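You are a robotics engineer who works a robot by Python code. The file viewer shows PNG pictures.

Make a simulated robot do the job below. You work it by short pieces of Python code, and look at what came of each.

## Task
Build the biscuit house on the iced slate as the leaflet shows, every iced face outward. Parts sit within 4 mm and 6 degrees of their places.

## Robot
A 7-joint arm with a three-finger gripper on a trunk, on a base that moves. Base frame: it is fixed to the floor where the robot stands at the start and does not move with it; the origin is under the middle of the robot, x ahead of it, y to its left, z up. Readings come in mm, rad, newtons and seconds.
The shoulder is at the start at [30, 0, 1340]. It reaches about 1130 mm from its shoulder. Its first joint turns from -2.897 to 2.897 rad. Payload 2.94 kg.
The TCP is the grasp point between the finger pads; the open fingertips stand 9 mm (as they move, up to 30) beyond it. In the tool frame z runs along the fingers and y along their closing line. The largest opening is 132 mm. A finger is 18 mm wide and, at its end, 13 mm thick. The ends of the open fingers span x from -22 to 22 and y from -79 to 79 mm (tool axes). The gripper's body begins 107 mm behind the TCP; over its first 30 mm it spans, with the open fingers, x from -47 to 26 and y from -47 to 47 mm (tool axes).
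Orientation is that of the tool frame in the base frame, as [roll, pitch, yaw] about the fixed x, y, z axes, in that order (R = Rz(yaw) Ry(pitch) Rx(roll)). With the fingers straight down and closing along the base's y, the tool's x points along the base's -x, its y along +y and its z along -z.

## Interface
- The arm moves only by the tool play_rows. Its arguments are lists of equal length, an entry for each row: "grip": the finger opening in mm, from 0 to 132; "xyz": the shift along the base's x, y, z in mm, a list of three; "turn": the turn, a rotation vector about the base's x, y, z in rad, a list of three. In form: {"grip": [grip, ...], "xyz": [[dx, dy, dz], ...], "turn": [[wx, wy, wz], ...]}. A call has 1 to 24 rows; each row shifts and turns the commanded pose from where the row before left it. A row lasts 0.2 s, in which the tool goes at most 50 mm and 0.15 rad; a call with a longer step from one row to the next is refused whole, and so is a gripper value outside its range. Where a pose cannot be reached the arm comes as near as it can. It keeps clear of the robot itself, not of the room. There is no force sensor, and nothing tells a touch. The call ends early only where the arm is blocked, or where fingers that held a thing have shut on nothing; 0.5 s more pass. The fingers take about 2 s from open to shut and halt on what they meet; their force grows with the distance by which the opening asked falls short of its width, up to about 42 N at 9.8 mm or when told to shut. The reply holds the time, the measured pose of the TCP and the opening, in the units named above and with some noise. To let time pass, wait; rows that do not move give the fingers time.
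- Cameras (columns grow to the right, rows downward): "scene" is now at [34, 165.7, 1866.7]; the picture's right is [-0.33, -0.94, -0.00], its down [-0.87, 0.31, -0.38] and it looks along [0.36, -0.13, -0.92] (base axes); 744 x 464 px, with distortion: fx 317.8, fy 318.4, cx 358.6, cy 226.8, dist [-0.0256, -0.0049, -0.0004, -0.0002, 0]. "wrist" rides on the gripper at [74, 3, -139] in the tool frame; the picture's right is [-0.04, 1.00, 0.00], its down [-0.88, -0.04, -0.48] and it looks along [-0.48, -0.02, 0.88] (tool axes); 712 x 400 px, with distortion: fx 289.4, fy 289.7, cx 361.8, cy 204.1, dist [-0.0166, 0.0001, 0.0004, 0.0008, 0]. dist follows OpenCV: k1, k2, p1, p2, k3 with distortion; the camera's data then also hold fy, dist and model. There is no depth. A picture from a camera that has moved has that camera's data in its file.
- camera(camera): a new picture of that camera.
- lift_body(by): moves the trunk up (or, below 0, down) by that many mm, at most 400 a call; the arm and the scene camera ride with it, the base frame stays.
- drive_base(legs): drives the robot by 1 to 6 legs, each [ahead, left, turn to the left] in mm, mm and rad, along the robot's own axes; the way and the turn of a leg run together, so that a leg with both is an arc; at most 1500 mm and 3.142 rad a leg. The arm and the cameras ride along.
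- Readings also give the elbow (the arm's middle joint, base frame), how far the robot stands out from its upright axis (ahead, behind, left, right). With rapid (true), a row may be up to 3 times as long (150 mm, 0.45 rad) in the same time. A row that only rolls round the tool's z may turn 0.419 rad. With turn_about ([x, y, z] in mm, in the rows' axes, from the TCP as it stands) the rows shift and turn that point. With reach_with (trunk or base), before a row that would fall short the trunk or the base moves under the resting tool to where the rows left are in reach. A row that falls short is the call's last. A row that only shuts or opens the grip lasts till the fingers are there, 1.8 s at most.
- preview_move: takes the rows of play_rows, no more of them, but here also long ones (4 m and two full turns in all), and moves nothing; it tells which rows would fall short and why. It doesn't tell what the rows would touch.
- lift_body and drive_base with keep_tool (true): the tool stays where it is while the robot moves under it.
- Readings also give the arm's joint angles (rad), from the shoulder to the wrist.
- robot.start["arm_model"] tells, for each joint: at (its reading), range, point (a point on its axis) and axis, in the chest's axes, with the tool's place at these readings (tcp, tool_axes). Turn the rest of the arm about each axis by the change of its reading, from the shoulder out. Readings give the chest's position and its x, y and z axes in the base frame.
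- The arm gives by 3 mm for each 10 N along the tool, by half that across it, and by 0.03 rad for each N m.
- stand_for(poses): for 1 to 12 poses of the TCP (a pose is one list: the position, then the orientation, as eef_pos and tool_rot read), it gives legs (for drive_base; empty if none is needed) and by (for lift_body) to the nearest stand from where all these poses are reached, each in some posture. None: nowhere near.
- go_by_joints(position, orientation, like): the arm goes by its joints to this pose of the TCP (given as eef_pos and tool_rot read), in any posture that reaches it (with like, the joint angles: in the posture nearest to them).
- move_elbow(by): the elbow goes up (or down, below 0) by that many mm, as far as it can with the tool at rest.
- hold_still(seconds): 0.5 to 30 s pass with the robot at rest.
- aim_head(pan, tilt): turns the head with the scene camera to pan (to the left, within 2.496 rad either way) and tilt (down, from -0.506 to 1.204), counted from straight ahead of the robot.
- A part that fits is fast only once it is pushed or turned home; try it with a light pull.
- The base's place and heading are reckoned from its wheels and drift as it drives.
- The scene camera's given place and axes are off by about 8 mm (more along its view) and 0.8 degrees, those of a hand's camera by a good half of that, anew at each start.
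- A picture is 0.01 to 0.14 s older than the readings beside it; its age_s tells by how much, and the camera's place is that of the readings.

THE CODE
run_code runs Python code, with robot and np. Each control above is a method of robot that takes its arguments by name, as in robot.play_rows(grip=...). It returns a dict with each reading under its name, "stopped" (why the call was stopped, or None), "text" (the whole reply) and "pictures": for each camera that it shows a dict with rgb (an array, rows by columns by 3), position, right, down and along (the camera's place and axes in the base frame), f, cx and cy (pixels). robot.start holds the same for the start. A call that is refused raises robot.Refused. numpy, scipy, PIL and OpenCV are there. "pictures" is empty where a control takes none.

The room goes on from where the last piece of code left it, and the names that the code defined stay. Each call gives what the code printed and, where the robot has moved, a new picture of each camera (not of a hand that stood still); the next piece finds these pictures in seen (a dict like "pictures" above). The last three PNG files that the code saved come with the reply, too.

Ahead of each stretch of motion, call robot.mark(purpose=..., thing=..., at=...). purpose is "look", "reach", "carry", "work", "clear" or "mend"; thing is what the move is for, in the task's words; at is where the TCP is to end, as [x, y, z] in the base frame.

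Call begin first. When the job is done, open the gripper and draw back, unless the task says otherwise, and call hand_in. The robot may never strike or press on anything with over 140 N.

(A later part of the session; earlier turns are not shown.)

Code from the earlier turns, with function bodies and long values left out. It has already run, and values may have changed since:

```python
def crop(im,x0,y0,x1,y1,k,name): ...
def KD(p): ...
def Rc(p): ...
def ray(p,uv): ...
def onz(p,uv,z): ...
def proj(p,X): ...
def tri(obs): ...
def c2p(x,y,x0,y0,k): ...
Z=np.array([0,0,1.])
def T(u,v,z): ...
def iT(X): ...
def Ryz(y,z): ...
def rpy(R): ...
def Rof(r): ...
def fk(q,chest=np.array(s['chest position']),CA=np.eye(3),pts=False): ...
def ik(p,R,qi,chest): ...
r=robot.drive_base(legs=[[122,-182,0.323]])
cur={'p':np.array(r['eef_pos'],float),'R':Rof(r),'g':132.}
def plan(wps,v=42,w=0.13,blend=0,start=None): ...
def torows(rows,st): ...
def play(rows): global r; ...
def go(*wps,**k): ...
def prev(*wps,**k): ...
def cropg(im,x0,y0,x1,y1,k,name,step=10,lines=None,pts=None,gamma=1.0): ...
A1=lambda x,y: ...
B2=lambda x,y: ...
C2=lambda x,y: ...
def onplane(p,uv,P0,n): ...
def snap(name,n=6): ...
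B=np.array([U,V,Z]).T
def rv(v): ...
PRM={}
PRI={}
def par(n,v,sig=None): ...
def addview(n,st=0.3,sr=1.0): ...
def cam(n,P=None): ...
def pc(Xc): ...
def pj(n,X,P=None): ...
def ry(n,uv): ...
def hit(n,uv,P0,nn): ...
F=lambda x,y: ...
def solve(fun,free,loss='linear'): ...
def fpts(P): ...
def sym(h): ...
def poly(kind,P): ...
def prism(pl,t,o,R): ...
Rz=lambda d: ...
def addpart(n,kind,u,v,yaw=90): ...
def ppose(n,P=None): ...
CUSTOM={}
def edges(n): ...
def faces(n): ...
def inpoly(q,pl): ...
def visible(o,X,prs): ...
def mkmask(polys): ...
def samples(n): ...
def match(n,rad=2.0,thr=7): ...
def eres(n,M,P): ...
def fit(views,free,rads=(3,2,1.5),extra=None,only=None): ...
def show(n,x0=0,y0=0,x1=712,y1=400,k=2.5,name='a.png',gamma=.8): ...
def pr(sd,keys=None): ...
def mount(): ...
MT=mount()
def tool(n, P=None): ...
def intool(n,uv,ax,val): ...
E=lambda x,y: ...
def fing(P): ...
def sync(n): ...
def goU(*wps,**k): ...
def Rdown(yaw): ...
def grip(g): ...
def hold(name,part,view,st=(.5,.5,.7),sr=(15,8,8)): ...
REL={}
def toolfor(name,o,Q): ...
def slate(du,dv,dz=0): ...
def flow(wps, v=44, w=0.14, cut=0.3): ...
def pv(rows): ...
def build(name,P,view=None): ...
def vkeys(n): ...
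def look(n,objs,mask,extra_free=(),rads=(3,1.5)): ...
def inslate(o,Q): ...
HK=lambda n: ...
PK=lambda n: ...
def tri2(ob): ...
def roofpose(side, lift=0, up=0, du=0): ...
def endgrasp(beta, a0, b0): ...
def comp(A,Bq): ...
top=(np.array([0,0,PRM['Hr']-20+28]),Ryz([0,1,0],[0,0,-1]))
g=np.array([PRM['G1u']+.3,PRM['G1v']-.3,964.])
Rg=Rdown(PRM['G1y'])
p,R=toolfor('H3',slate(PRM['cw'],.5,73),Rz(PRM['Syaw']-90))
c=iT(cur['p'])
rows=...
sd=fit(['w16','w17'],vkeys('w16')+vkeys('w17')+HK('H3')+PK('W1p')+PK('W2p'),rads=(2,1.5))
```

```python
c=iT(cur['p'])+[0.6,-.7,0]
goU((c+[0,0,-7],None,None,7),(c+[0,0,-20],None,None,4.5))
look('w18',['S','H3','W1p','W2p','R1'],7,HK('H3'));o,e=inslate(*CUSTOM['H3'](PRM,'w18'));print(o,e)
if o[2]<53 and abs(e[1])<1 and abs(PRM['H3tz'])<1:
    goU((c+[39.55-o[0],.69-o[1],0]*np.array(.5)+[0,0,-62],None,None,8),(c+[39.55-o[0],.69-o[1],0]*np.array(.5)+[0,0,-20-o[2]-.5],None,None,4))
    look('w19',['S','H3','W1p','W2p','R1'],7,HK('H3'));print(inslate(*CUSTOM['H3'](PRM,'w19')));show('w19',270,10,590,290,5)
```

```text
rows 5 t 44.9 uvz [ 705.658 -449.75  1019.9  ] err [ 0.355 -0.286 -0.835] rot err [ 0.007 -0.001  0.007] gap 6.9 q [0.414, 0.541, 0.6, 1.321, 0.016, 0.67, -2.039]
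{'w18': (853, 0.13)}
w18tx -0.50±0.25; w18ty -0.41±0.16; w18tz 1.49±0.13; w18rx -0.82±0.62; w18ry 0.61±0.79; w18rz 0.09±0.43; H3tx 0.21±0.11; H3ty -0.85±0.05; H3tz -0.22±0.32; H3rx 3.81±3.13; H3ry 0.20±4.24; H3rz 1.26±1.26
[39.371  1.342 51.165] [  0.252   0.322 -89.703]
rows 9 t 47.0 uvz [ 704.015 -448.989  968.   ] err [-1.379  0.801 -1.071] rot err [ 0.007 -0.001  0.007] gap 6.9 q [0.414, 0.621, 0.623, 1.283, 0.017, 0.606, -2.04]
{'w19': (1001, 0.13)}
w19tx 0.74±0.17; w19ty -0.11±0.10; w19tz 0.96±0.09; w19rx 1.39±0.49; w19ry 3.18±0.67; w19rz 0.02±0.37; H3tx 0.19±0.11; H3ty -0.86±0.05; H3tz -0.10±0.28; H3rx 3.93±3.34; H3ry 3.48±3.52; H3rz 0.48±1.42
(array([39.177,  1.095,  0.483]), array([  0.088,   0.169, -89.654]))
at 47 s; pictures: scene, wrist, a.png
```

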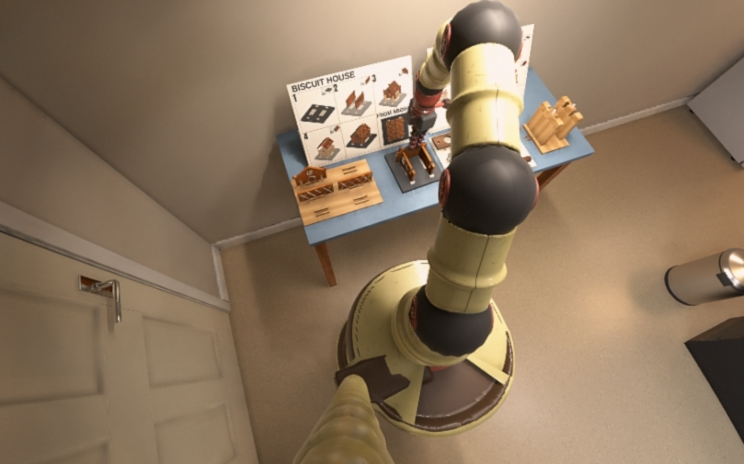

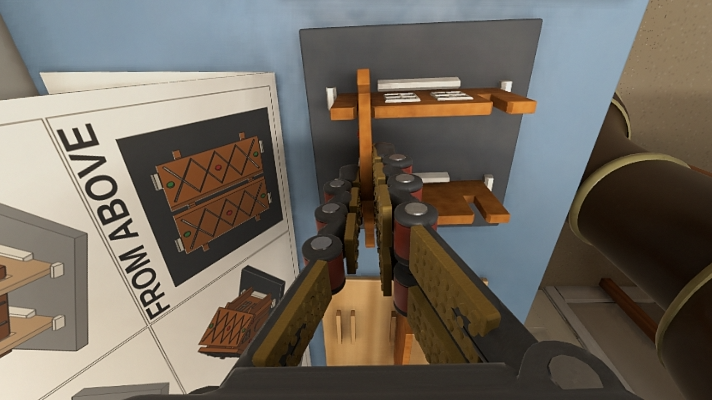

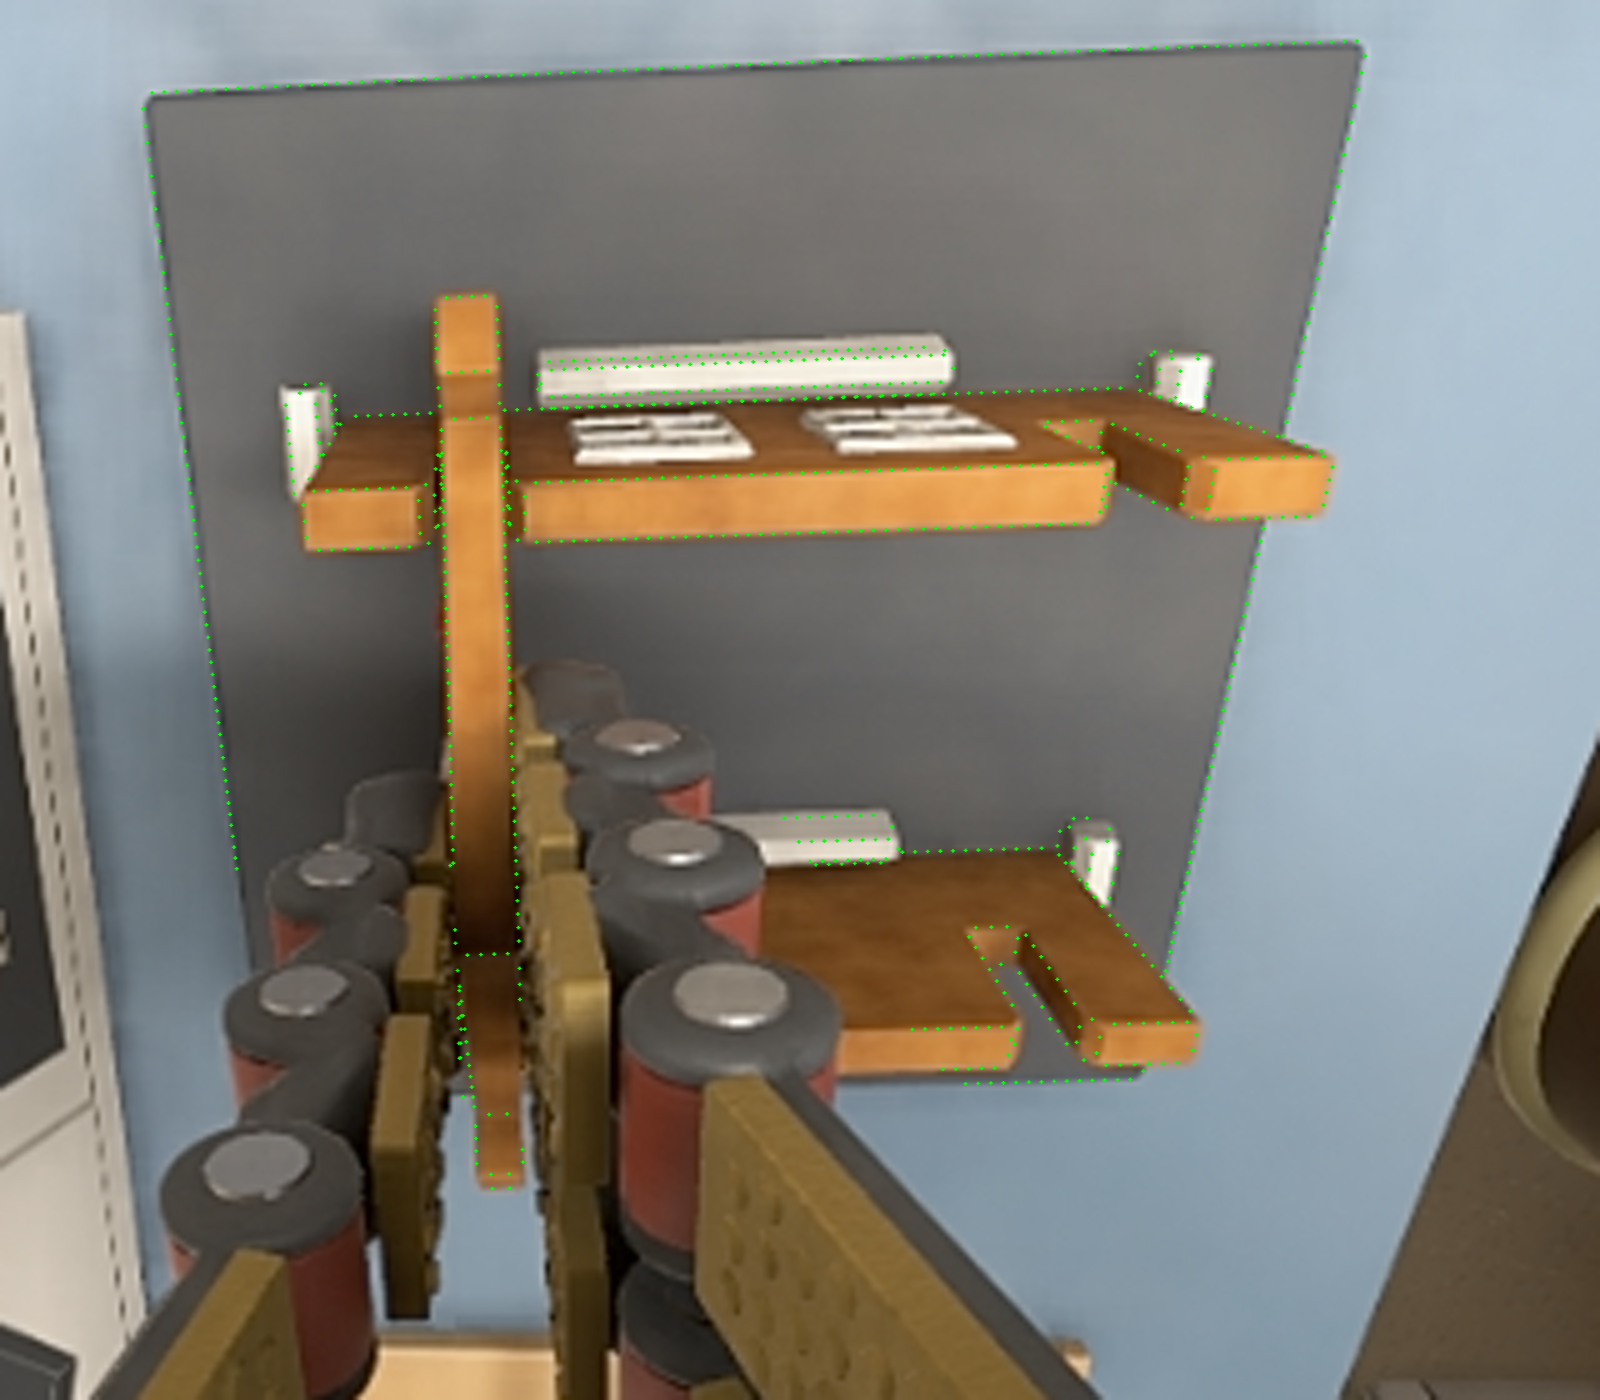

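```python
c=iT(cur['p'])
robot.mark(purpose='clear',thing='first gable',at=list(B@(c+[0,0,45])))
grip(22)
g=np.array([PRM['G2u']+.9,PRM['G2v']-.3,964.]);Rg=Rdown(PRM['G2y']+180)
rows=flow([(c+[0,12,46],None,None,22),(g+[0,-25,48],Rg,None),(g,Rg,None,20)]);pv(rows)
robot.mark(purpose='reach',thing='second gable',at=list(B@g))
play(rows)
addpart('G1p','gable',*slate(39.3,1)[:2],PRM['Syaw']-90);PRI['G1pl']=(0,1)
look('w20',['R1','R2','G2'],22);show('w20');print(tool('w20'),ppose('G2')[0])
```

```text
rows 1 t 48.0 uvz [ 705.09  -448.927  968.6  ] err [-0.303  0.863 -0.471] rot err [0.005 0.001 0.004] gap 22.0 q [0.414, 0.625, 0.621, 1.279, 0.017, 0.607, -2.039]
13 every row is in reach
rows 13 t 51.7 uvz [731.728 -76.22  962.4  ] err [ 1.317  0.407 -1.6  ] rot err [ 0.005 -0.001  0.003] gap 22.0 q [-0.194, 0.604, 0.639, 1.314, 0.005, 0.576, -1.374]
{'w20': (368, 0.17)}
w20tx -0.32±0.14; w20ty -0.12±0.21; w20tz 0.24±0.14; w20rx 0.66±1.06; w20ry 0.13±0.76; w20rz 0.70±0.55
(array([730.459, -75.561, 962.568]), array([[-0.004, -1.   ,  0.002],
       [-1.   ,  0.004,  0.002],
       [-0.002, -0.002, -1.   ]])) [729.511 -76.326 869.084]
at 52 s; pictures: scene, wrist, a.png
```

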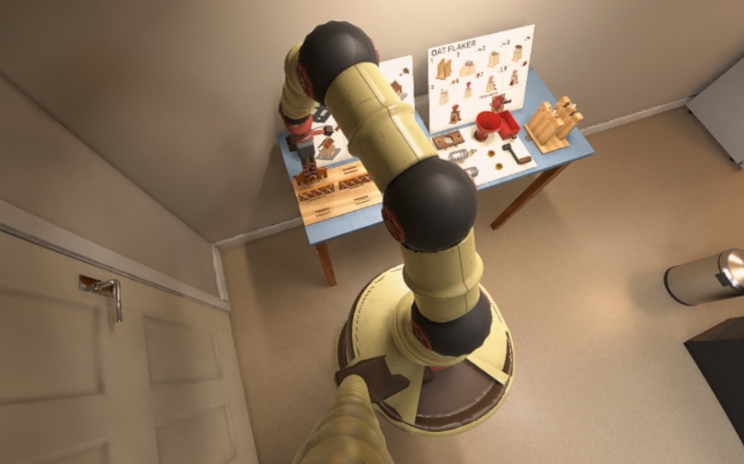

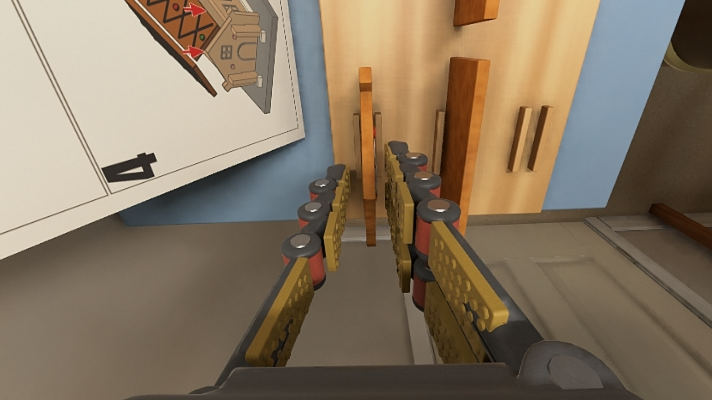

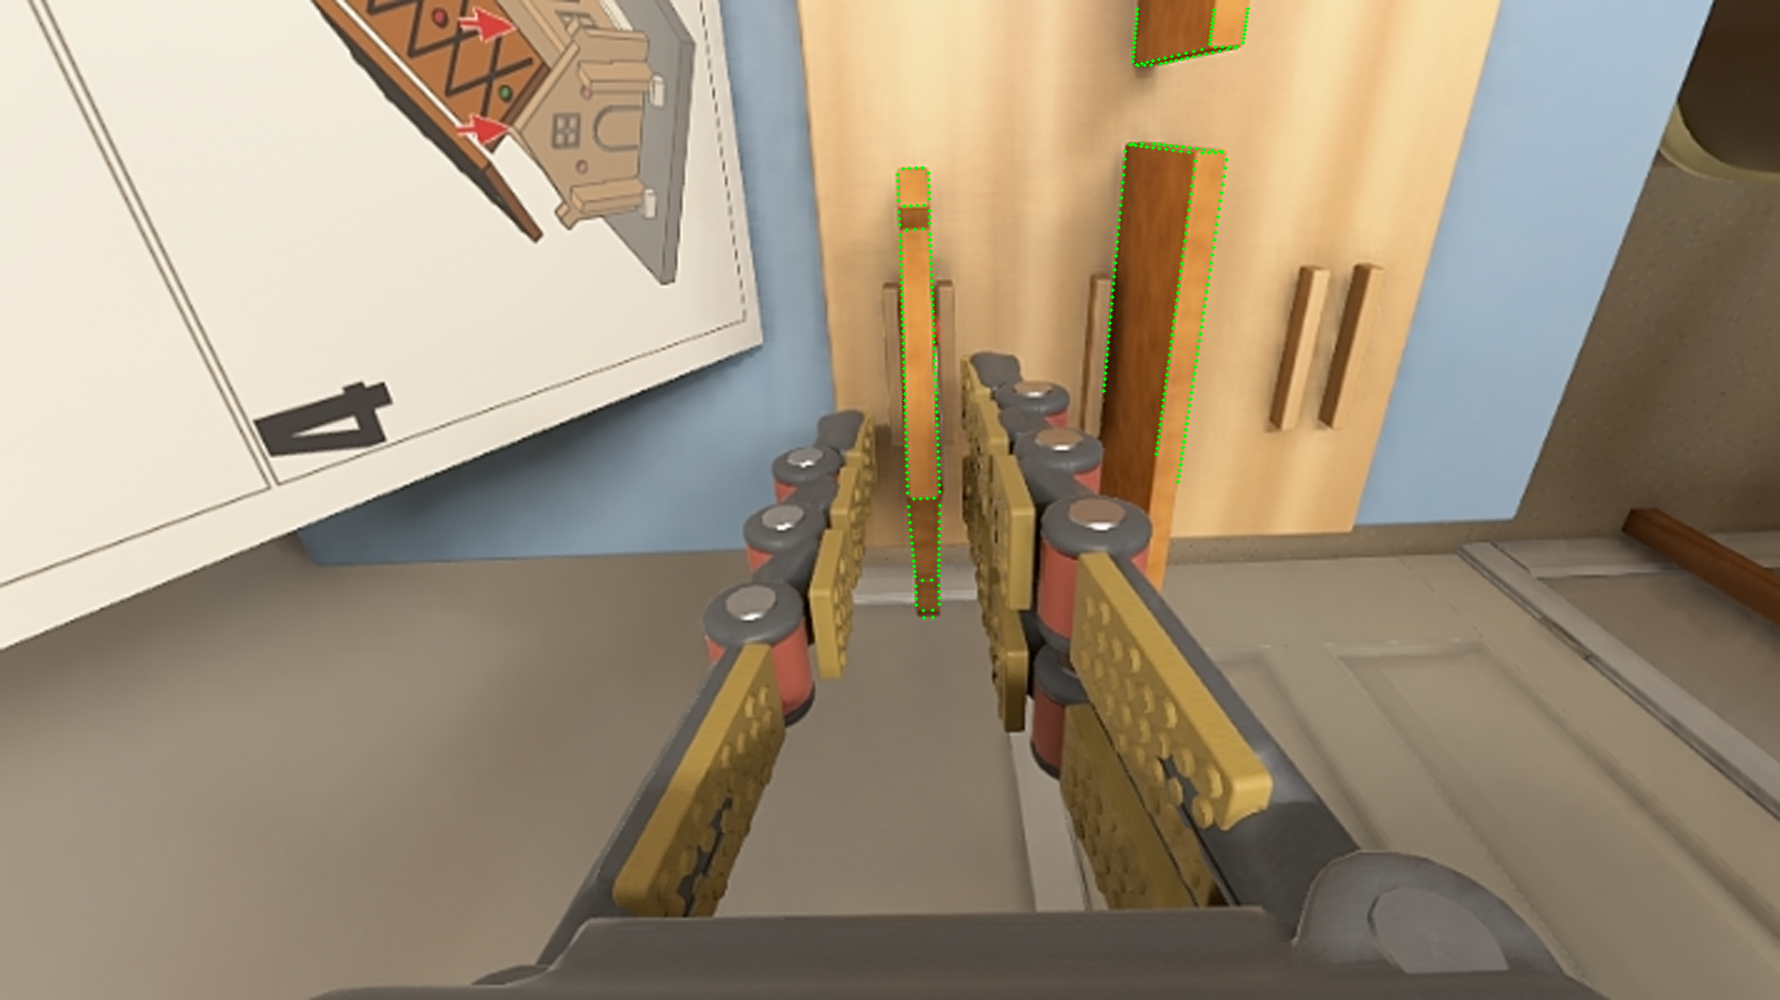

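```python
grip(2)
assert 4<r['finger_gap']<9
hold('H4','G2','w20',st=(.5,1,.5));PRM['H4ty']=-.5;print(REL['H4'](PRM))
p,R=toolfor('H4',slate(-PRM['cw']+.2,.3,73),Rz(PRM['Syaw']+90));print(p,R)
c=iT(cur['p'])
rows=flow([(c+[0,0,30],None,None,20),([716,-135,1046],None,None),(p+[4,40,8],R,None),(p,R,None,25)]);pv(rows)
robot.mark(purpose='carry',thing='second gable',at=list(B@(p-[0,0,72])))
play(rows)
look('w21',['S','H4','W1p','W2p','G1p','R1'],7,HK('H4')+['W1pu','W1pv','W2pu','W2pv','G1pu','G1pv','G1py'])
for x in [CUSTOM['H4'](PRM,'w21'),ppose('W1p'),ppose('W2p'),ppose('G1p')]: print(inslate(*x))
show('w21',190,10,470,290,5)
```

```text
rows 1 t 52.9 uvz [732.077 -75.176 962.5  ] err [ 1.666  1.45  -1.5  ] rot err [0.003 0.002 0.003] gap 6.9 q [-0.194, 0.602, 0.641, 1.314, 0.005, 0.578, -1.374]
(array([ 0.944,  0.64 , 93.48 ]), array([[-1.   , -0.004, -0.002],
       [-0.004,  1.   ,  0.   ],
       [ 0.002,  0.   , -1.   ]]))
[ 625.786 -450.602 1040.164] [[ 0.04  -0.999 -0.001]
 [-0.999 -0.04   0.002]
 [-0.002  0.    -1.   ]]
12 every row is in reach
rows 12 t 56.5 uvz [ 626.096 -448.648 1039.3  ] err [ 0.31   1.954 -0.864] rot err [ 0.001  0.004 -0.001] gap 6.9 q [0.466, 0.367, 0.663, 1.517, 0.003, 0.597, -2.075]
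{'w21': (966, 0.13)}
w21tx -0.66±0.28; w21ty 0.26±0.28; w21tz 0.46±0.15; w21rx -0.88±0.87; w21ry 0.42±0.80; w21rz 0.09±0.47; H4tx -0.71±0.11; H4ty -1.05±0.05; H4tz 0.16±0.33; H4rx -5.37±3.07; H4ry 1.47±4.58; H4rz -2.37±1.29; W1pu 662.92±0.29; W1pv -411.59±0.12; W2pu 665.94±0.19; W2pv -487.50±0.08; G1pu 704.17±0.09; G1pv -447.59±0.13; G1py -87.68±0.09
(array([-39.692,   3.263,  71.277]), array([ 0.488, -0.033, 90.053]))
(array([-0.51 , 38.734,  0.   ]), array([-0.03 ,  0.   , -0.058]))
(array([ -0.212, -37.243,   0.   ]), array([  0.063,   0.   , 179.945]))
(array([39.425,  1.274,  0.   ]), array([  0.   ,   0.   , -89.732]))
at 57 s; pictures: scene, wrist, a.png
```

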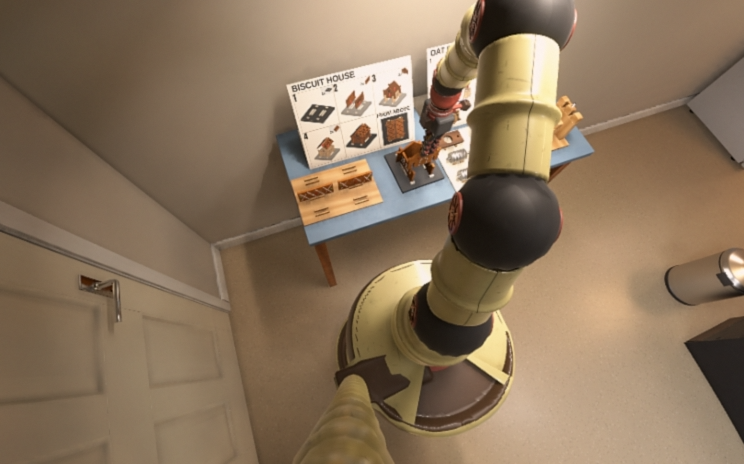

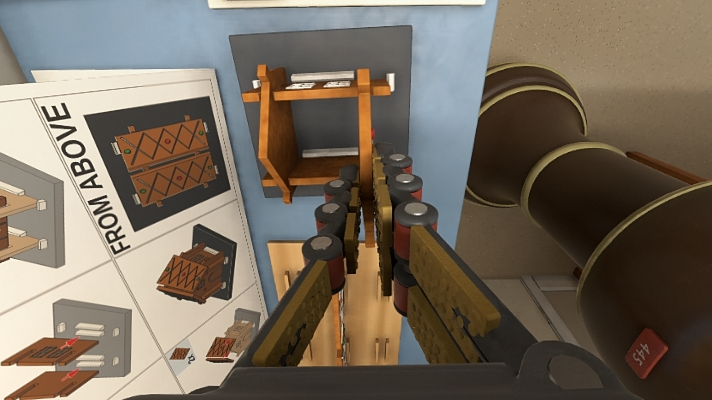

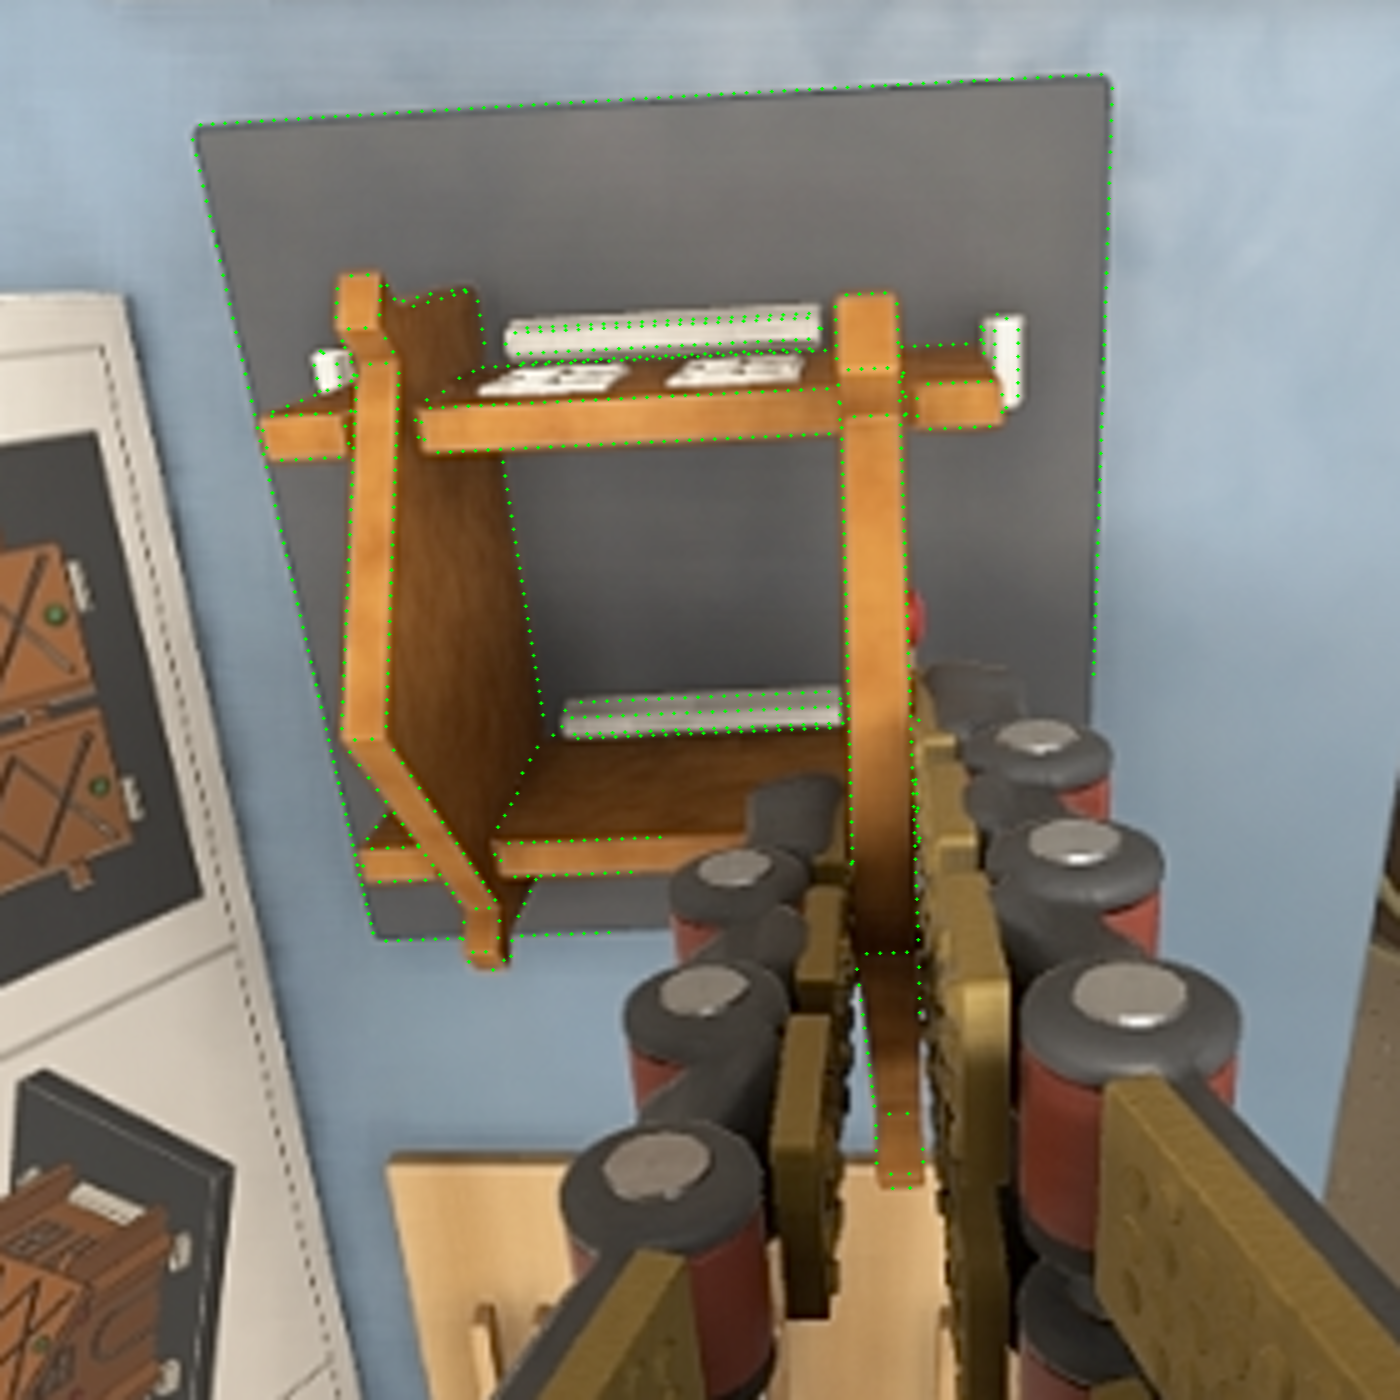

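```python
OB=['S','H4','W1p','W2p','G1p','R1']
c=iT(cur['p'])+[-.2,-2.4,0]
goU((c+[0,0,-5],None,None,7),(c+[0,0,-11],None,None,4.5))
look('w22',OB,7,HK('H4'));o,e=inslate(*CUSTOM['H4'](PRM,'w22'));print(o,e)
d=np.array([-40.1-o[0],.8-o[1],0])
if np.abs(d).max()<1.5 and abs(e[1])<1 and abs(PRM['H4tz'])<1:
    c=iT(cur['p'])+d*.7
    goU((c+[0,0,-9],None,None,3.5),(c+[0,0,-50],None,None,8),(c+[0,0,-o[2]-.6],None,None,4))
    look('w23',OB,7,HK('H4'));print(inslate(*CUSTOM['H4'](PRM,'w23')));show('w23',150,10,470,290,5)
```

```text
rows 3 t 57.7 uvz [ 626.409 -452.127 1027.8  ] err [ 0.823  0.876 -1.364] rot err [ 0.001  0.006 -0.001] gap 6.9 q [0.471, 0.386, 0.668, 1.504, 0.003, 0.581, -2.082]
{'w22': (962, 0.13)}
w22tx 0.27±0.18; w22ty -0.40±0.17; w22tz 0.23±0.11; w22rx 0.00±0.62; w22ry 0.54±0.59; w22rz 0.18±0.40; H4tx -0.80±0.11; H4ty -1.04±0.05; H4tz 0.09±0.36; H4rx -3.09±3.27; H4ry 2.14±5.36; H4rz -2.42±1.27
[-40.219   0.17   59.545] [ 0.411 -0.003 90.015]
rows 12 t 60.3 uvz [ 627.009 -452.222  968.5  ] err [ 1.34   0.339 -0.52 ] rot err [ 0.001  0.004 -0.001] gap 6.9 q [0.469, 0.483, 0.703, 1.456, 0.002, 0.499, -2.079]
{'w23': (1083, 0.13)}
w23tx -0.78±0.12; w23ty 0.10±0.10; w23tz 1.88±0.07; w23rx -1.83±0.49; w23ry -0.19±0.51; w23rz 0.72±0.33; H4tx -0.80±0.11; H4ty -1.07±0.05; H4tz 0.15±0.37; H4rx -2.47±3.07; H4ry 4.25±5.63; H4rz -1.58±1.30
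(array([-39.707,   0.197,   1.18 ]), array([ 0.318,  0.104, 90.009]))
at 60 s; pictures: scene, wrist, a.png
```

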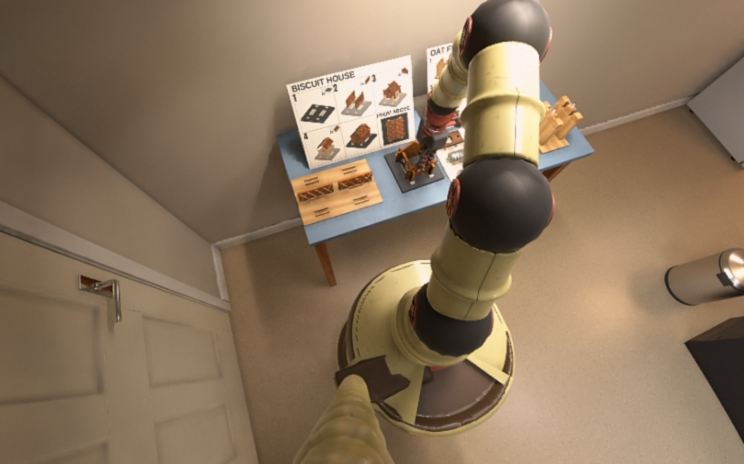

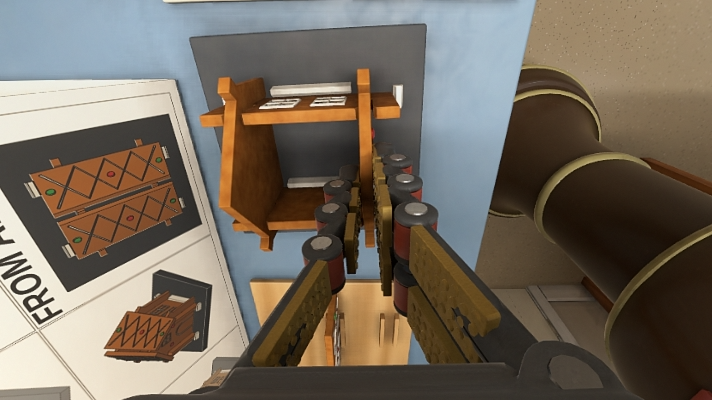

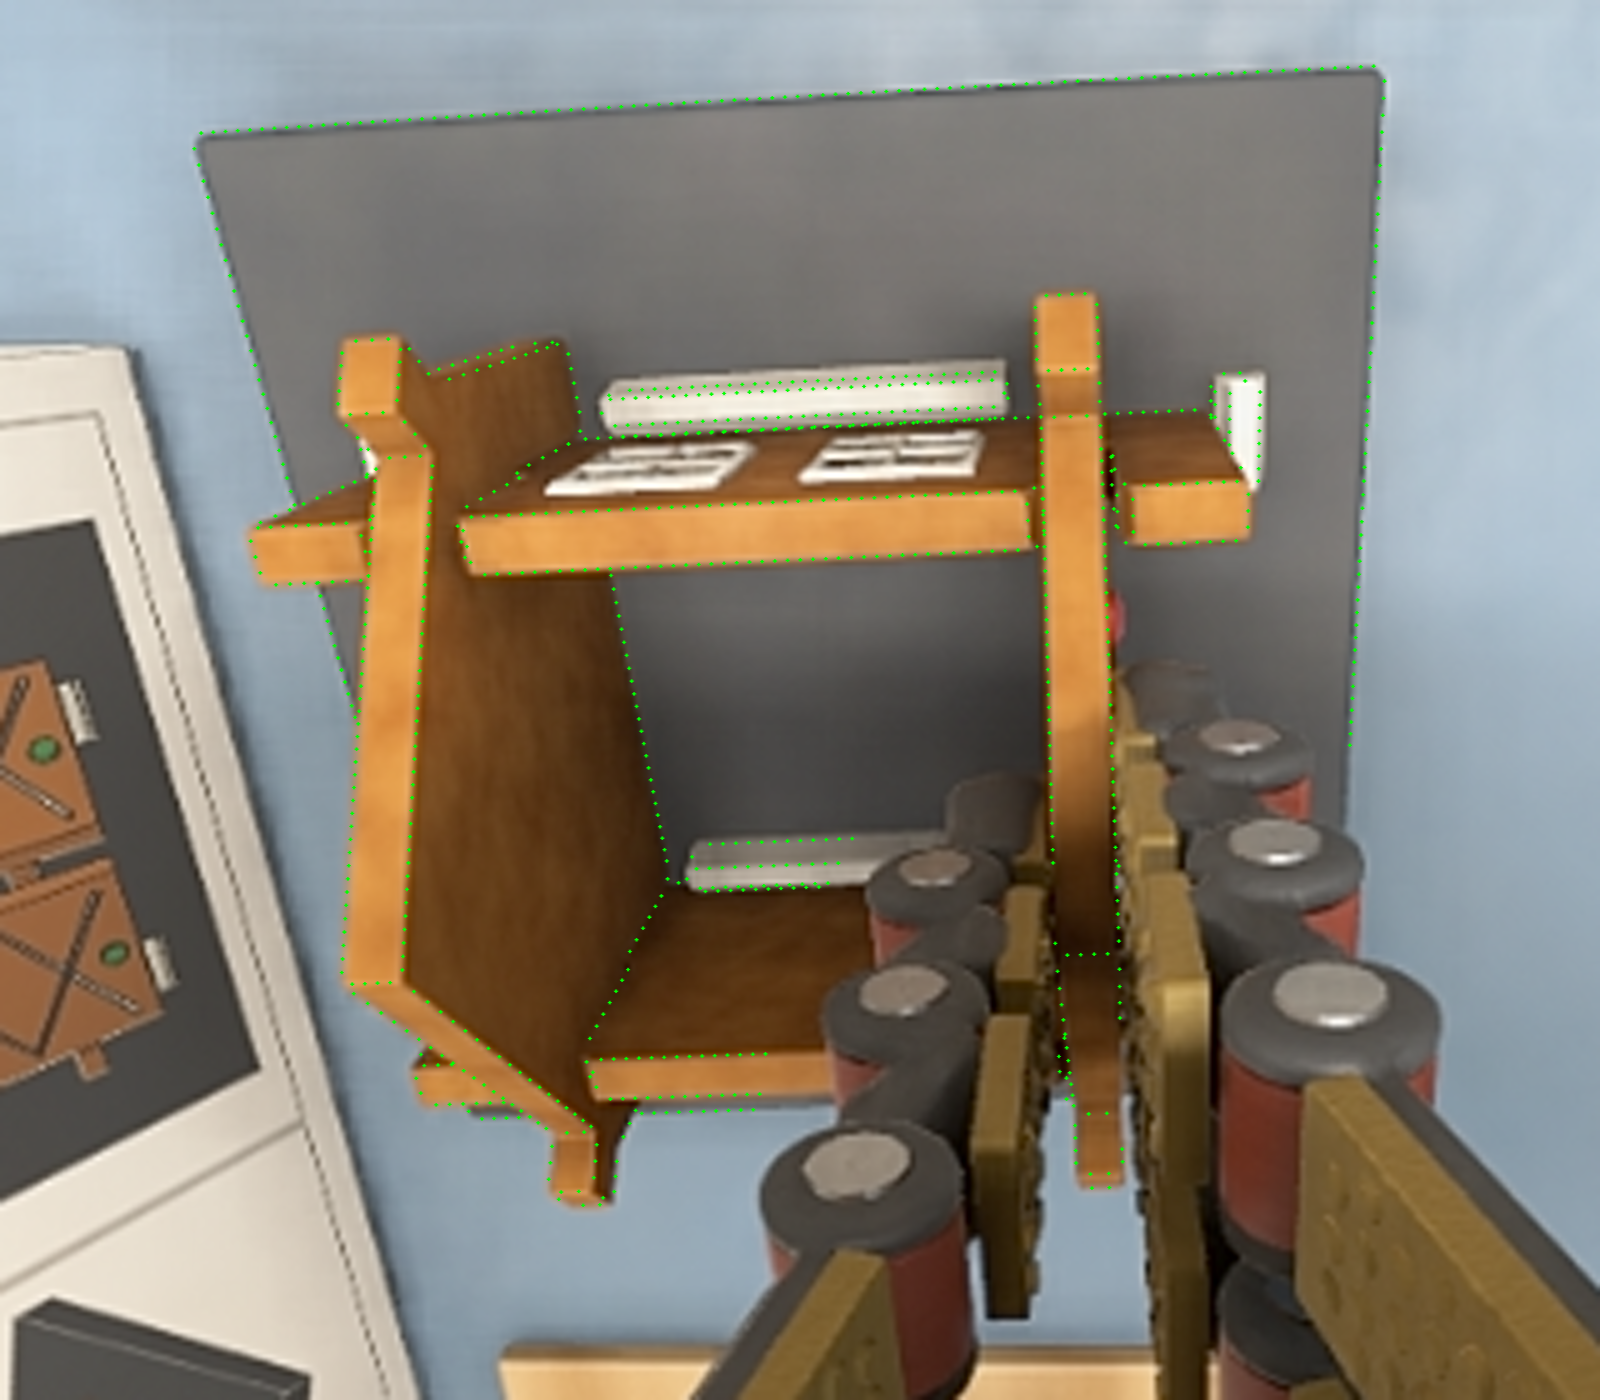

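```python
def simq(seq,q=None,verbose=True):
    q=np.array(r['joint angles']) if q is None else q;ch=np.array(r['chest position']);Rb=Rz(np.degrees(r['robot x, y, heading'][2]))
    st=dict(cur)
    for p,R in seq:
        for a,Q,_ in plan([(B@p,B@R,2)],v=80,w=.3,start=st): q,e=ik(Rb.T@(a-ch),Rb.T@Q,q,np.zeros(3))
        st=dict(p=B@p,R=B@R,g=2);print('  ',p.round(),q.round(2),round(e,1),'cam',(p+R@MT[0]).round(),'wrist',(p-268*R[:,2]).round())
for beta in (45,50,55):
    eg=endgrasp(beta,11,31)
    seq=[(np.array([640,-400,1020.]),Rdown(270)),comp(ppose('R1'),top),comp(roofpose(-1,40),top),comp(roofpose(-1),top),comp(roofpose(-1,0,50),top),(np.array([660,-300,1030.]),Rdown(290)),comp(ppose('R2'),eg),(comp(ppose('R2'),eg)[0]+[0,0,80],comp(ppose('R2'),eg)[1]),comp(roofpose(1,40),eg),comp(roofpose(1),eg)]
    seq.append((seq[-1][0]-seq[-1][1][:,2]*60,seq[-1][1]))
    print(beta);pv([(B@p,B@R,2) for p,R in seq]);simq(seq)
ims=[robot.camera(camera='scene')['pictures']['scene'] for i in range(6)]
cropg(np.mean([i['rgb'].astype(float) for i in ims],0).astype(np.uint8),380,70,480,200,8,'a.png',gamma=.6);
```

```text
45
11 would fall short: row 9, 10, 11 (row 9: joint 6 at its end (1 is at the shoulder); short by 69.0 mm and 0.279 rad; no clear posture reaches the last pose from here; it does with the base 200.0 mm ahead and 0.0 to the left; with reach_with the robot looks for a place from which the rows are in reach)
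   [ 640. -400. 1020.] [ 0.38  0.39  0.68  1.51  0.    0.56 -1.95] 0.0 cam [ 637. -474. 1159.] wrist [ 640. -400. 1288.]
   [ 663. -220.  936.] [ 0.04  0.51  0.75  1.47  0.    0.42 -1.61] 0.0 cam [ 660. -294. 1075.] wrist [ 663. -220. 1204.]
   [ 666. -475. 1007.] [ 0.14  0.55  0.77  1.43 -1.41  0.87 -2.08] 0.0 cam [ 736. -368. 1099.] wrist [ 658. -270. 1179.]
   [ 665. -450.  976.] [ 0.09  0.61  0.78  1.4  -1.4   0.88 -2.03] 0.0 cam [ 735. -342. 1068.] wrist [ 657. -244. 1148.]
   [ 663. -411. 1008.] [ 0.02  0.54  0.77  1.46 -1.31  0.91 -2.05] 0.0 cam [ 734. -304. 1100.] wrist [ 656. -206. 1181.]
   [ 660. -300. 1030.] [ 0.19  0.37  0.67  1.55  0.    0.55 -2.11] 0.0 cam [ 683. -371. 1169.] wrist [ 660. -300. 1298.]
   [665.  -5. 917.] [-0.61  0.91  0.71  0.92 -0.66  1.21 -0.51] 0.0 cam [ 663.   41. 1068.] wrist [ 667.  185. 1107.]
   [665.  -5. 997.] [-0.61  0.75  0.71  1.02 -0.64  1.26 -0.55] 0.0 cam [ 663.   41. 1148.] wrist [ 667.  185. 1187.]
   [ 734. -408.  994.] [ 0.42  1.63 -0.18  0.66  0.22  2.01 -0.82] 47.7 cam [ 784. -520. 1094.] wrist [ 929. -546. 1116.]
   [ 735. -434.  964.] [ 0.44  1.69 -0.18  0.58  0.2   2.01 -0.85] 57.9 cam [ 785. -546. 1063.] wrist [ 930. -572. 1086.]
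   [ 779. -465.  991.] [ 0.45  1.66 -0.18  0.53  0.2   2.01 -0.84] 93.2 cam [ 829. -577. 1090.] wrist [ 973. -603. 1113.]
50
11 would fall short: row 9, 10, 11 (row 9: joint 6 at its end (1 is at the shoulder); short by 87.0 mm and 0.349 rad; no clear posture reaches the last pose from here; it does with the base 141.0 mm ahead and -141.0 to the left and the trunk moved by -150.0; with reach_with the robot looks for a place from which the rows are in reach)
   [ 640. -400. 1020.] [ 0.38  0.39  0.68  1.51  0.    0.56 -1.95] 0.0 cam [ 637. -474. 1159.] wrist [ 640. -400. 1288.]
   [ 663. -220.  936.] [ 0.04  0.51  0.75  1.47  0.    0.42 -1.61] 0.0 cam [ 660. -294. 1075.] wrist [ 663. -220. 1204.]
   [ 666. -475. 1007.] [ 0.14  0.55  0.77  1.43 -1.41  0.87 -2.08] 0.0 cam [ 736. -368. 1099.] wrist [ 658. -270. 1179.]
   [ 665. -450.  976.] [ 0.09  0.61  0.78  1.4  -1.4   0.88 -2.03] 0.0 cam [ 735. -342. 1068.] wrist [ 657. -244. 1148.]
   [ 663. -411. 1008.] [ 0.02  0.54  0.77  1.46 -1.31  0.91 -2.05] 0.0 cam [ 734. -304. 1100.] wrist [ 656. -206. 1181.]
   [ 660. -300. 1030.] [ 0.19  0.37  0.67  1.55  0.    0.55 -2.11] 0.0 cam [ 683. -371. 1169.] wrist [ 660. -300. 1298.]
   [665.  -3. 915.] [-0.63  0.98  0.69  0.87 -0.68  1.3  -0.5 ] 0.0 cam [ 663.   56. 1062.] wrist [ 667.  202. 1088.]
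   [665.  -3. 995.] [-0.63  0.81  0.7   0.97 -0.68  1.35 -0.53] 0.0 cam [ 663.   56. 1142.] wrist [ 667.  202. 1168.]
   [ 736. -407.  993.] [ 0.39  1.62 -0.18  0.69  0.17  2.01 -0.85] 61.9 cam [ 799. -515. 1090.] wrist [ 946. -531. 1104.]
   [ 737. -432.  963.] [ 0.42  1.68 -0.18  0.61  0.14  2.01 -0.87] 71.3 cam [ 800. -540. 1059.] wrist [ 947. -557. 1073.]
   [ 784. -460.  987.] [ 0.43  1.65 -0.18  0.55  0.14  2.01 -0.87] 107.8 cam [ 847. -568. 1084.] wrist [ 994. -585. 1098.]
55
11 would fall short: row 9, 10, 11 (row 9: joint 6 at its end (1 is at the shoulder); short by 103.0 mm and 0.419 rad; no clear posture reaches the last pose from here; it does with the base 300.0 mm ahead and 0.0 to the left; with reach_with the robot looks for a place from which the rows are in reach)
   [ 640. -400. 1020.] [ 0.38  0.39  0.68  1.51  0.    0.56 -1.95] 0.0 cam [ 637. -474. 1159.] wrist [ 640. -400. 1288.]
   [ 663. -220.  936.] [ 0.04  0.51  0.75  1.47  0.    0.42 -1.61] 0.0 cam [ 660. -294. 1075.] wrist [ 663. -220. 1204.]
   [ 666. -475. 1007.] [ 0.14  0.55  0.77  1.43 -1.41  0.87 -2.08] 0.0 cam [ 736. -368. 1099.] wrist [ 658. -270. 1179.]
   [ 665. -450.  976.] [ 0.09  0.61  0.78  1.4  -1.4   0.88 -2.03] 0.0 cam [ 735. -342. 1068.] wrist [ 657. -244. 1148.]
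   [ 663. -411. 1008.] [ 0.02  0.54  0.77  1.46 -1.31  0.91 -2.05] 0.0 cam [ 734. -304. 1100.] wrist [ 656. -206. 1181.]
   [ 660. -300. 1030.] [ 0.19  0.37  0.67  1.55  0.    0.55 -2.11] 0.0 cam [ 683. -371. 1169.] wrist [ 660. -300. 1298.]
   [665.  -2. 913.] [-0.65  1.05  0.66  0.81 -0.71  1.4  -0.49] 0.0 cam [ 663.   70. 1054.] wrist [ 667.  218. 1067.]
   [665.  -2. 993.] [-0.65  0.88  0.68  0.92 -0.71  1.43 -0.52] 0.0 cam [ 663.   70. 1134.] wrist [ 667.  218. 1147.]
   [ 737. -405.  992.] [ 0.37  1.61 -0.18  0.72  0.11  2.01 -0.87] 75.5 cam [ 812. -508. 1085.] wrist [ 961. -515. 1091.]
   [ 738. -431.  961.] [ 0.39  1.67 -0.18  0.64  0.08  2.01 -0.9 ] 84.2 cam [ 813. -534. 1054.] wrist [ 962. -541. 1060.]
   [ 788. -455.  984.] [ 0.4   1.65 -0.18  0.57  0.08  2.01 -0.89] 121.7 cam [ 863. -559. 1076.] wrist [1012. -565. 1082.]
at 60 s; pictures: scene, wrist, a.png
```

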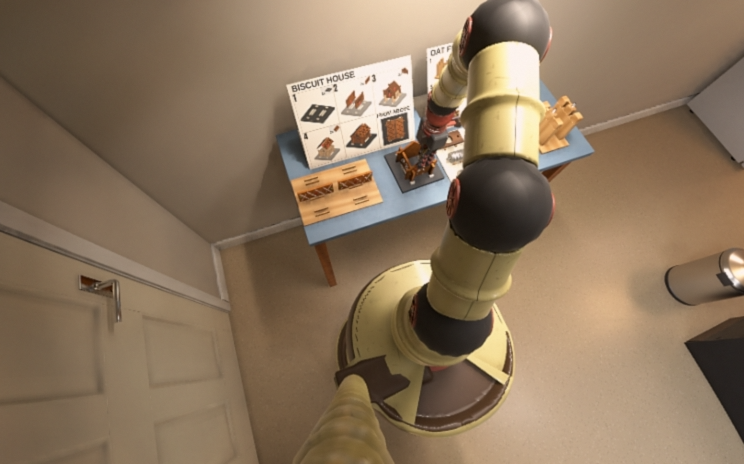

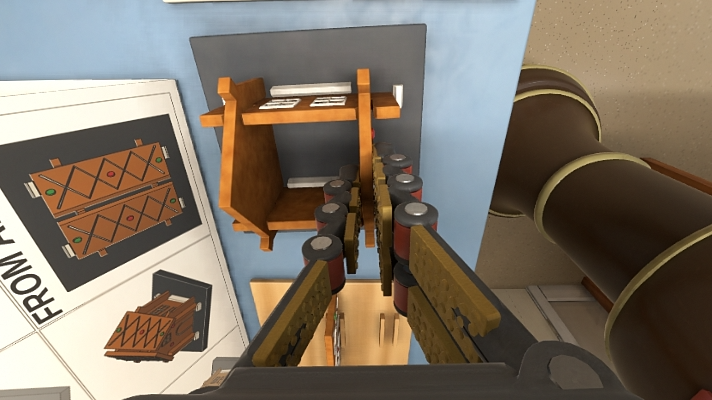

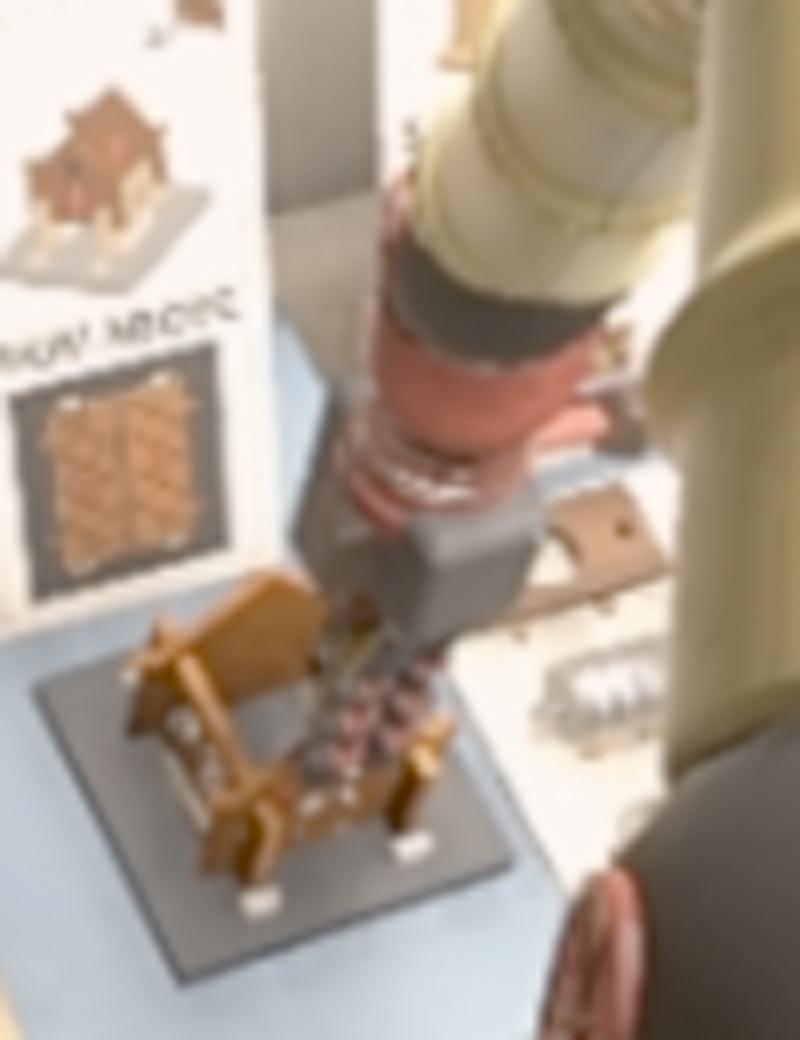

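```python
def endgrasp(beta,a0,b0):  # tool pose in part frame, at -s end
    b=np.radians(beta);z=np.array([np.sin(b),0,-np.cos(b)]);R=Ryz([0,1,0],z)
    return np.array([-PRM['Lr']+a0,0,PRM['Hr']-b0])-28*z,R
for beta in (45,50,55):
    eg=endgrasp(beta,11,29)
    seq=[(np.array([640,-400,1020.]),Rdown(270)),comp(ppose('R1'),top),comp(roofpose(-1,40),top),comp(roofpose(-1),top),comp(roofpose(-1,0,50),top),(np.array([660,-300,1030.]),Rdown(290)),comp(ppose('R2'),eg),(comp(ppose('R2'),eg)[0]+[0,0,80],comp(ppose('R2'),eg)[1]),comp(roofpose(1,40),eg),comp(roofpose(1),eg)]
    seq.append((seq[-1][0]-seq[-1][1][:,2]*60,seq[-1][1]))
    print(beta);pv([(B@p,B@R,2) for p,R in seq]);simq(seq)
```

```text
45
11 every row is in reach
   [ 640. -400. 1020.] [ 0.38  0.39  0.68  1.51  0.    0.56 -1.95] 0.0 cam [ 637. -474. 1159.] wrist [ 640. -400. 1288.]
   [ 663. -220.  936.] [ 0.04  0.51  0.75  1.47  0.    0.42 -1.61] 0.0 cam [ 660. -294. 1075.] wrist [ 663. -220. 1204.]
   [ 666. -475. 1007.] [ 0.14  0.55  0.77  1.43 -1.41  0.87 -2.08] 0.0 cam [ 736. -368. 1099.] wrist [ 658. -270. 1179.]
   [ 665. -450.  976.] [ 0.09  0.61  0.78  1.4  -1.4   0.88 -2.03] 0.0 cam [ 735. -342. 1068.] wrist [ 657. -244. 1148.]
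   [ 663. -411. 1008.] [ 0.02  0.54  0.77  1.46 -1.31  0.91 -2.05] 0.0 cam [ 734. -304. 1100.] wrist [ 656. -206. 1181.]
   [ 660. -300. 1030.] [ 0.19  0.37  0.67  1.55  0.    0.55 -2.11] 0.0 cam [ 683. -371. 1169.] wrist [ 660. -300. 1298.]
   [ 664. -147.  919.] [ 0.25  0.7   0.83  1.25  1.03  0.93 -2.69] 0.0 cam [ 659. -298.  965.] wrist [ 662. -336. 1109.]
   [ 664. -147.  999.] [ 0.25  0.54  0.8   1.37  0.98  0.97 -2.61] 0.0 cam [ 659. -298. 1045.] wrist [ 662. -336. 1189.]
   [ 593. -415.  996.] [ 0.92  0.6   0.81  1.55  1.45  1.11 -1.91] 0.0 cam [ 443. -453. 1028.] wrist [ 408. -567. 1118.]
   [ 593. -440.  965.] [ 0.95  0.71  0.79  1.46  1.42  1.12 -1.9 ] 0.0 cam [ 444. -479.  997.] wrist [ 409. -592. 1087.]
   [ 552. -474.  992.] [ 1.06  0.66  0.77  1.5   1.3   1.15 -1.87] 0.0 cam [ 403. -513. 1024.] wrist [ 368. -626. 1114.]
50
11 every row is in reach
   [ 640. -400. 1020.] [ 0.38  0.39  0.68  1.51  0.    0.56 -1.95] 0.0 cam [ 637. -474. 1159.] wrist [ 640. -400. 1288.]
   [ 663. -220.  936.] [ 0.04  0.51  0.75  1.47  0.    0.42 -1.61] 0.0 cam [ 660. -294. 1075.] wrist [ 663. -220. 1204.]
   [ 666. -475. 1007.] [ 0.14  0.55  0.77  1.43 -1.41  0.87 -2.08] 0.0 cam [ 736. -368. 1099.] wrist [ 658. -270. 1179.]
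   [ 665. -450.  976.] [ 0.09  0.61  0.78  1.4  -1.4   0.88 -2.03] 0.0 cam [ 735. -342. 1068.] wrist [ 657. -244. 1148.]
   [ 663. -411. 1008.] [ 0.02  0.54  0.77  1.46 -1.31  0.91 -2.05] 0.0 cam [ 734. -304. 1100.] wrist [ 656. -206. 1181.]
   [ 660. -300. 1030.] [ 0.19  0.37  0.67  1.55  0.    0.55 -2.11] 0.0 cam [ 683. -371. 1169.] wrist [ 660. -300. 1298.]
   [ 664. -148.  917.] [ 0.28  0.76  0.81  1.22  1.06  1.01 -2.73] 0.0 cam [ 659. -303.  950.] wrist [ 662. -354. 1090.]
   [ 664. -148.  997.] [ 0.28  0.59  0.78  1.34  1.02  1.05 -2.66] 0.0 cam [ 659. -303. 1030.] wrist [ 662. -354. 1170.]
   [ 591. -413.  995.] [ 0.93  0.61  0.83  1.58  1.55  1.14 -2.01] 0.0 cam [ 437. -442. 1018.] wrist [ 390. -553. 1105.]
   [ 592. -439.  964.] [ 0.96  0.71  0.81  1.49  1.52  1.15 -2.  ] 0.0 cam [ 438. -468.  987.] wrist [ 391. -578. 1075.]
   [ 547. -470.  989.] [ 1.08  0.66  0.79  1.54  1.39  1.17 -1.98] 0.0 cam [ 393. -499. 1012.] wrist [ 346. -609. 1099.]
55
11 every row is in reach
   [ 640. -400. 1020.] [ 0.38  0.39  0.68  1.51  0.    0.56 -1.95] 0.0 cam [ 637. -474. 1159.] wrist [ 640. -400. 1288.]
   [ 663. -220.  936.] [ 0.04  0.51  0.75  1.47  0.    0.42 -1.61] 0.0 cam [ 660. -294. 1075.] wrist [ 663. -220. 1204.]
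   [ 666. -475. 1007.] [ 0.14  0.55  0.77  1.43 -1.41  0.87 -2.08] 0.0 cam [ 736. -368. 1099.] wrist [ 658. -270. 1179.]
   [ 665. -450.  976.] [ 0.09  0.61  0.78  1.4  -1.4   0.88 -2.03] 0.0 cam [ 735. -342. 1068.] wrist [ 657. -244. 1148.]
   [ 663. -411. 1008.] [ 0.02  0.54  0.77  1.46 -1.31  0.91 -2.05] 0.0 cam [ 734. -304. 1100.] wrist [ 656. -206. 1181.]
   [ 660. -300. 1030.] [ 0.19  0.37  0.67  1.55  0.    0.55 -2.11] 0.0 cam [ 683. -371. 1169.] wrist [ 660. -300. 1298.]
   [ 664. -150.  915.] [ 0.31  0.82  0.79  1.19  1.08  1.1  -2.77] 0.0 cam [ 659. -306.  934.] wrist [ 662. -369. 1069.]
   [ 664. -150.  995.] [ 0.31  0.65  0.78  1.31  1.05  1.13 -2.7 ] 0.0 cam [ 659. -306. 1014.] wrist [ 662. -369. 1149.]
   [ 589. -412.  993.] [ 0.94  0.62  0.86  1.61  1.65  1.19 -2.11] 0.0 cam [ 433. -430. 1008.] wrist [ 374. -538. 1092.]
   [ 590. -438.  963.] [ 0.97  0.72  0.83  1.52  1.61  1.19 -2.09] 0.0 cam [ 434. -456.  977.] wrist [ 375. -563. 1062.]
   [ 542. -466.  985.] [ 1.1   0.67  0.82  1.56  1.48  1.2  -2.08] 0.0 cam [ 386. -484.  999.] wrist [ 327. -591. 1084.]
at 60 s; pictures: scene, wrist
```

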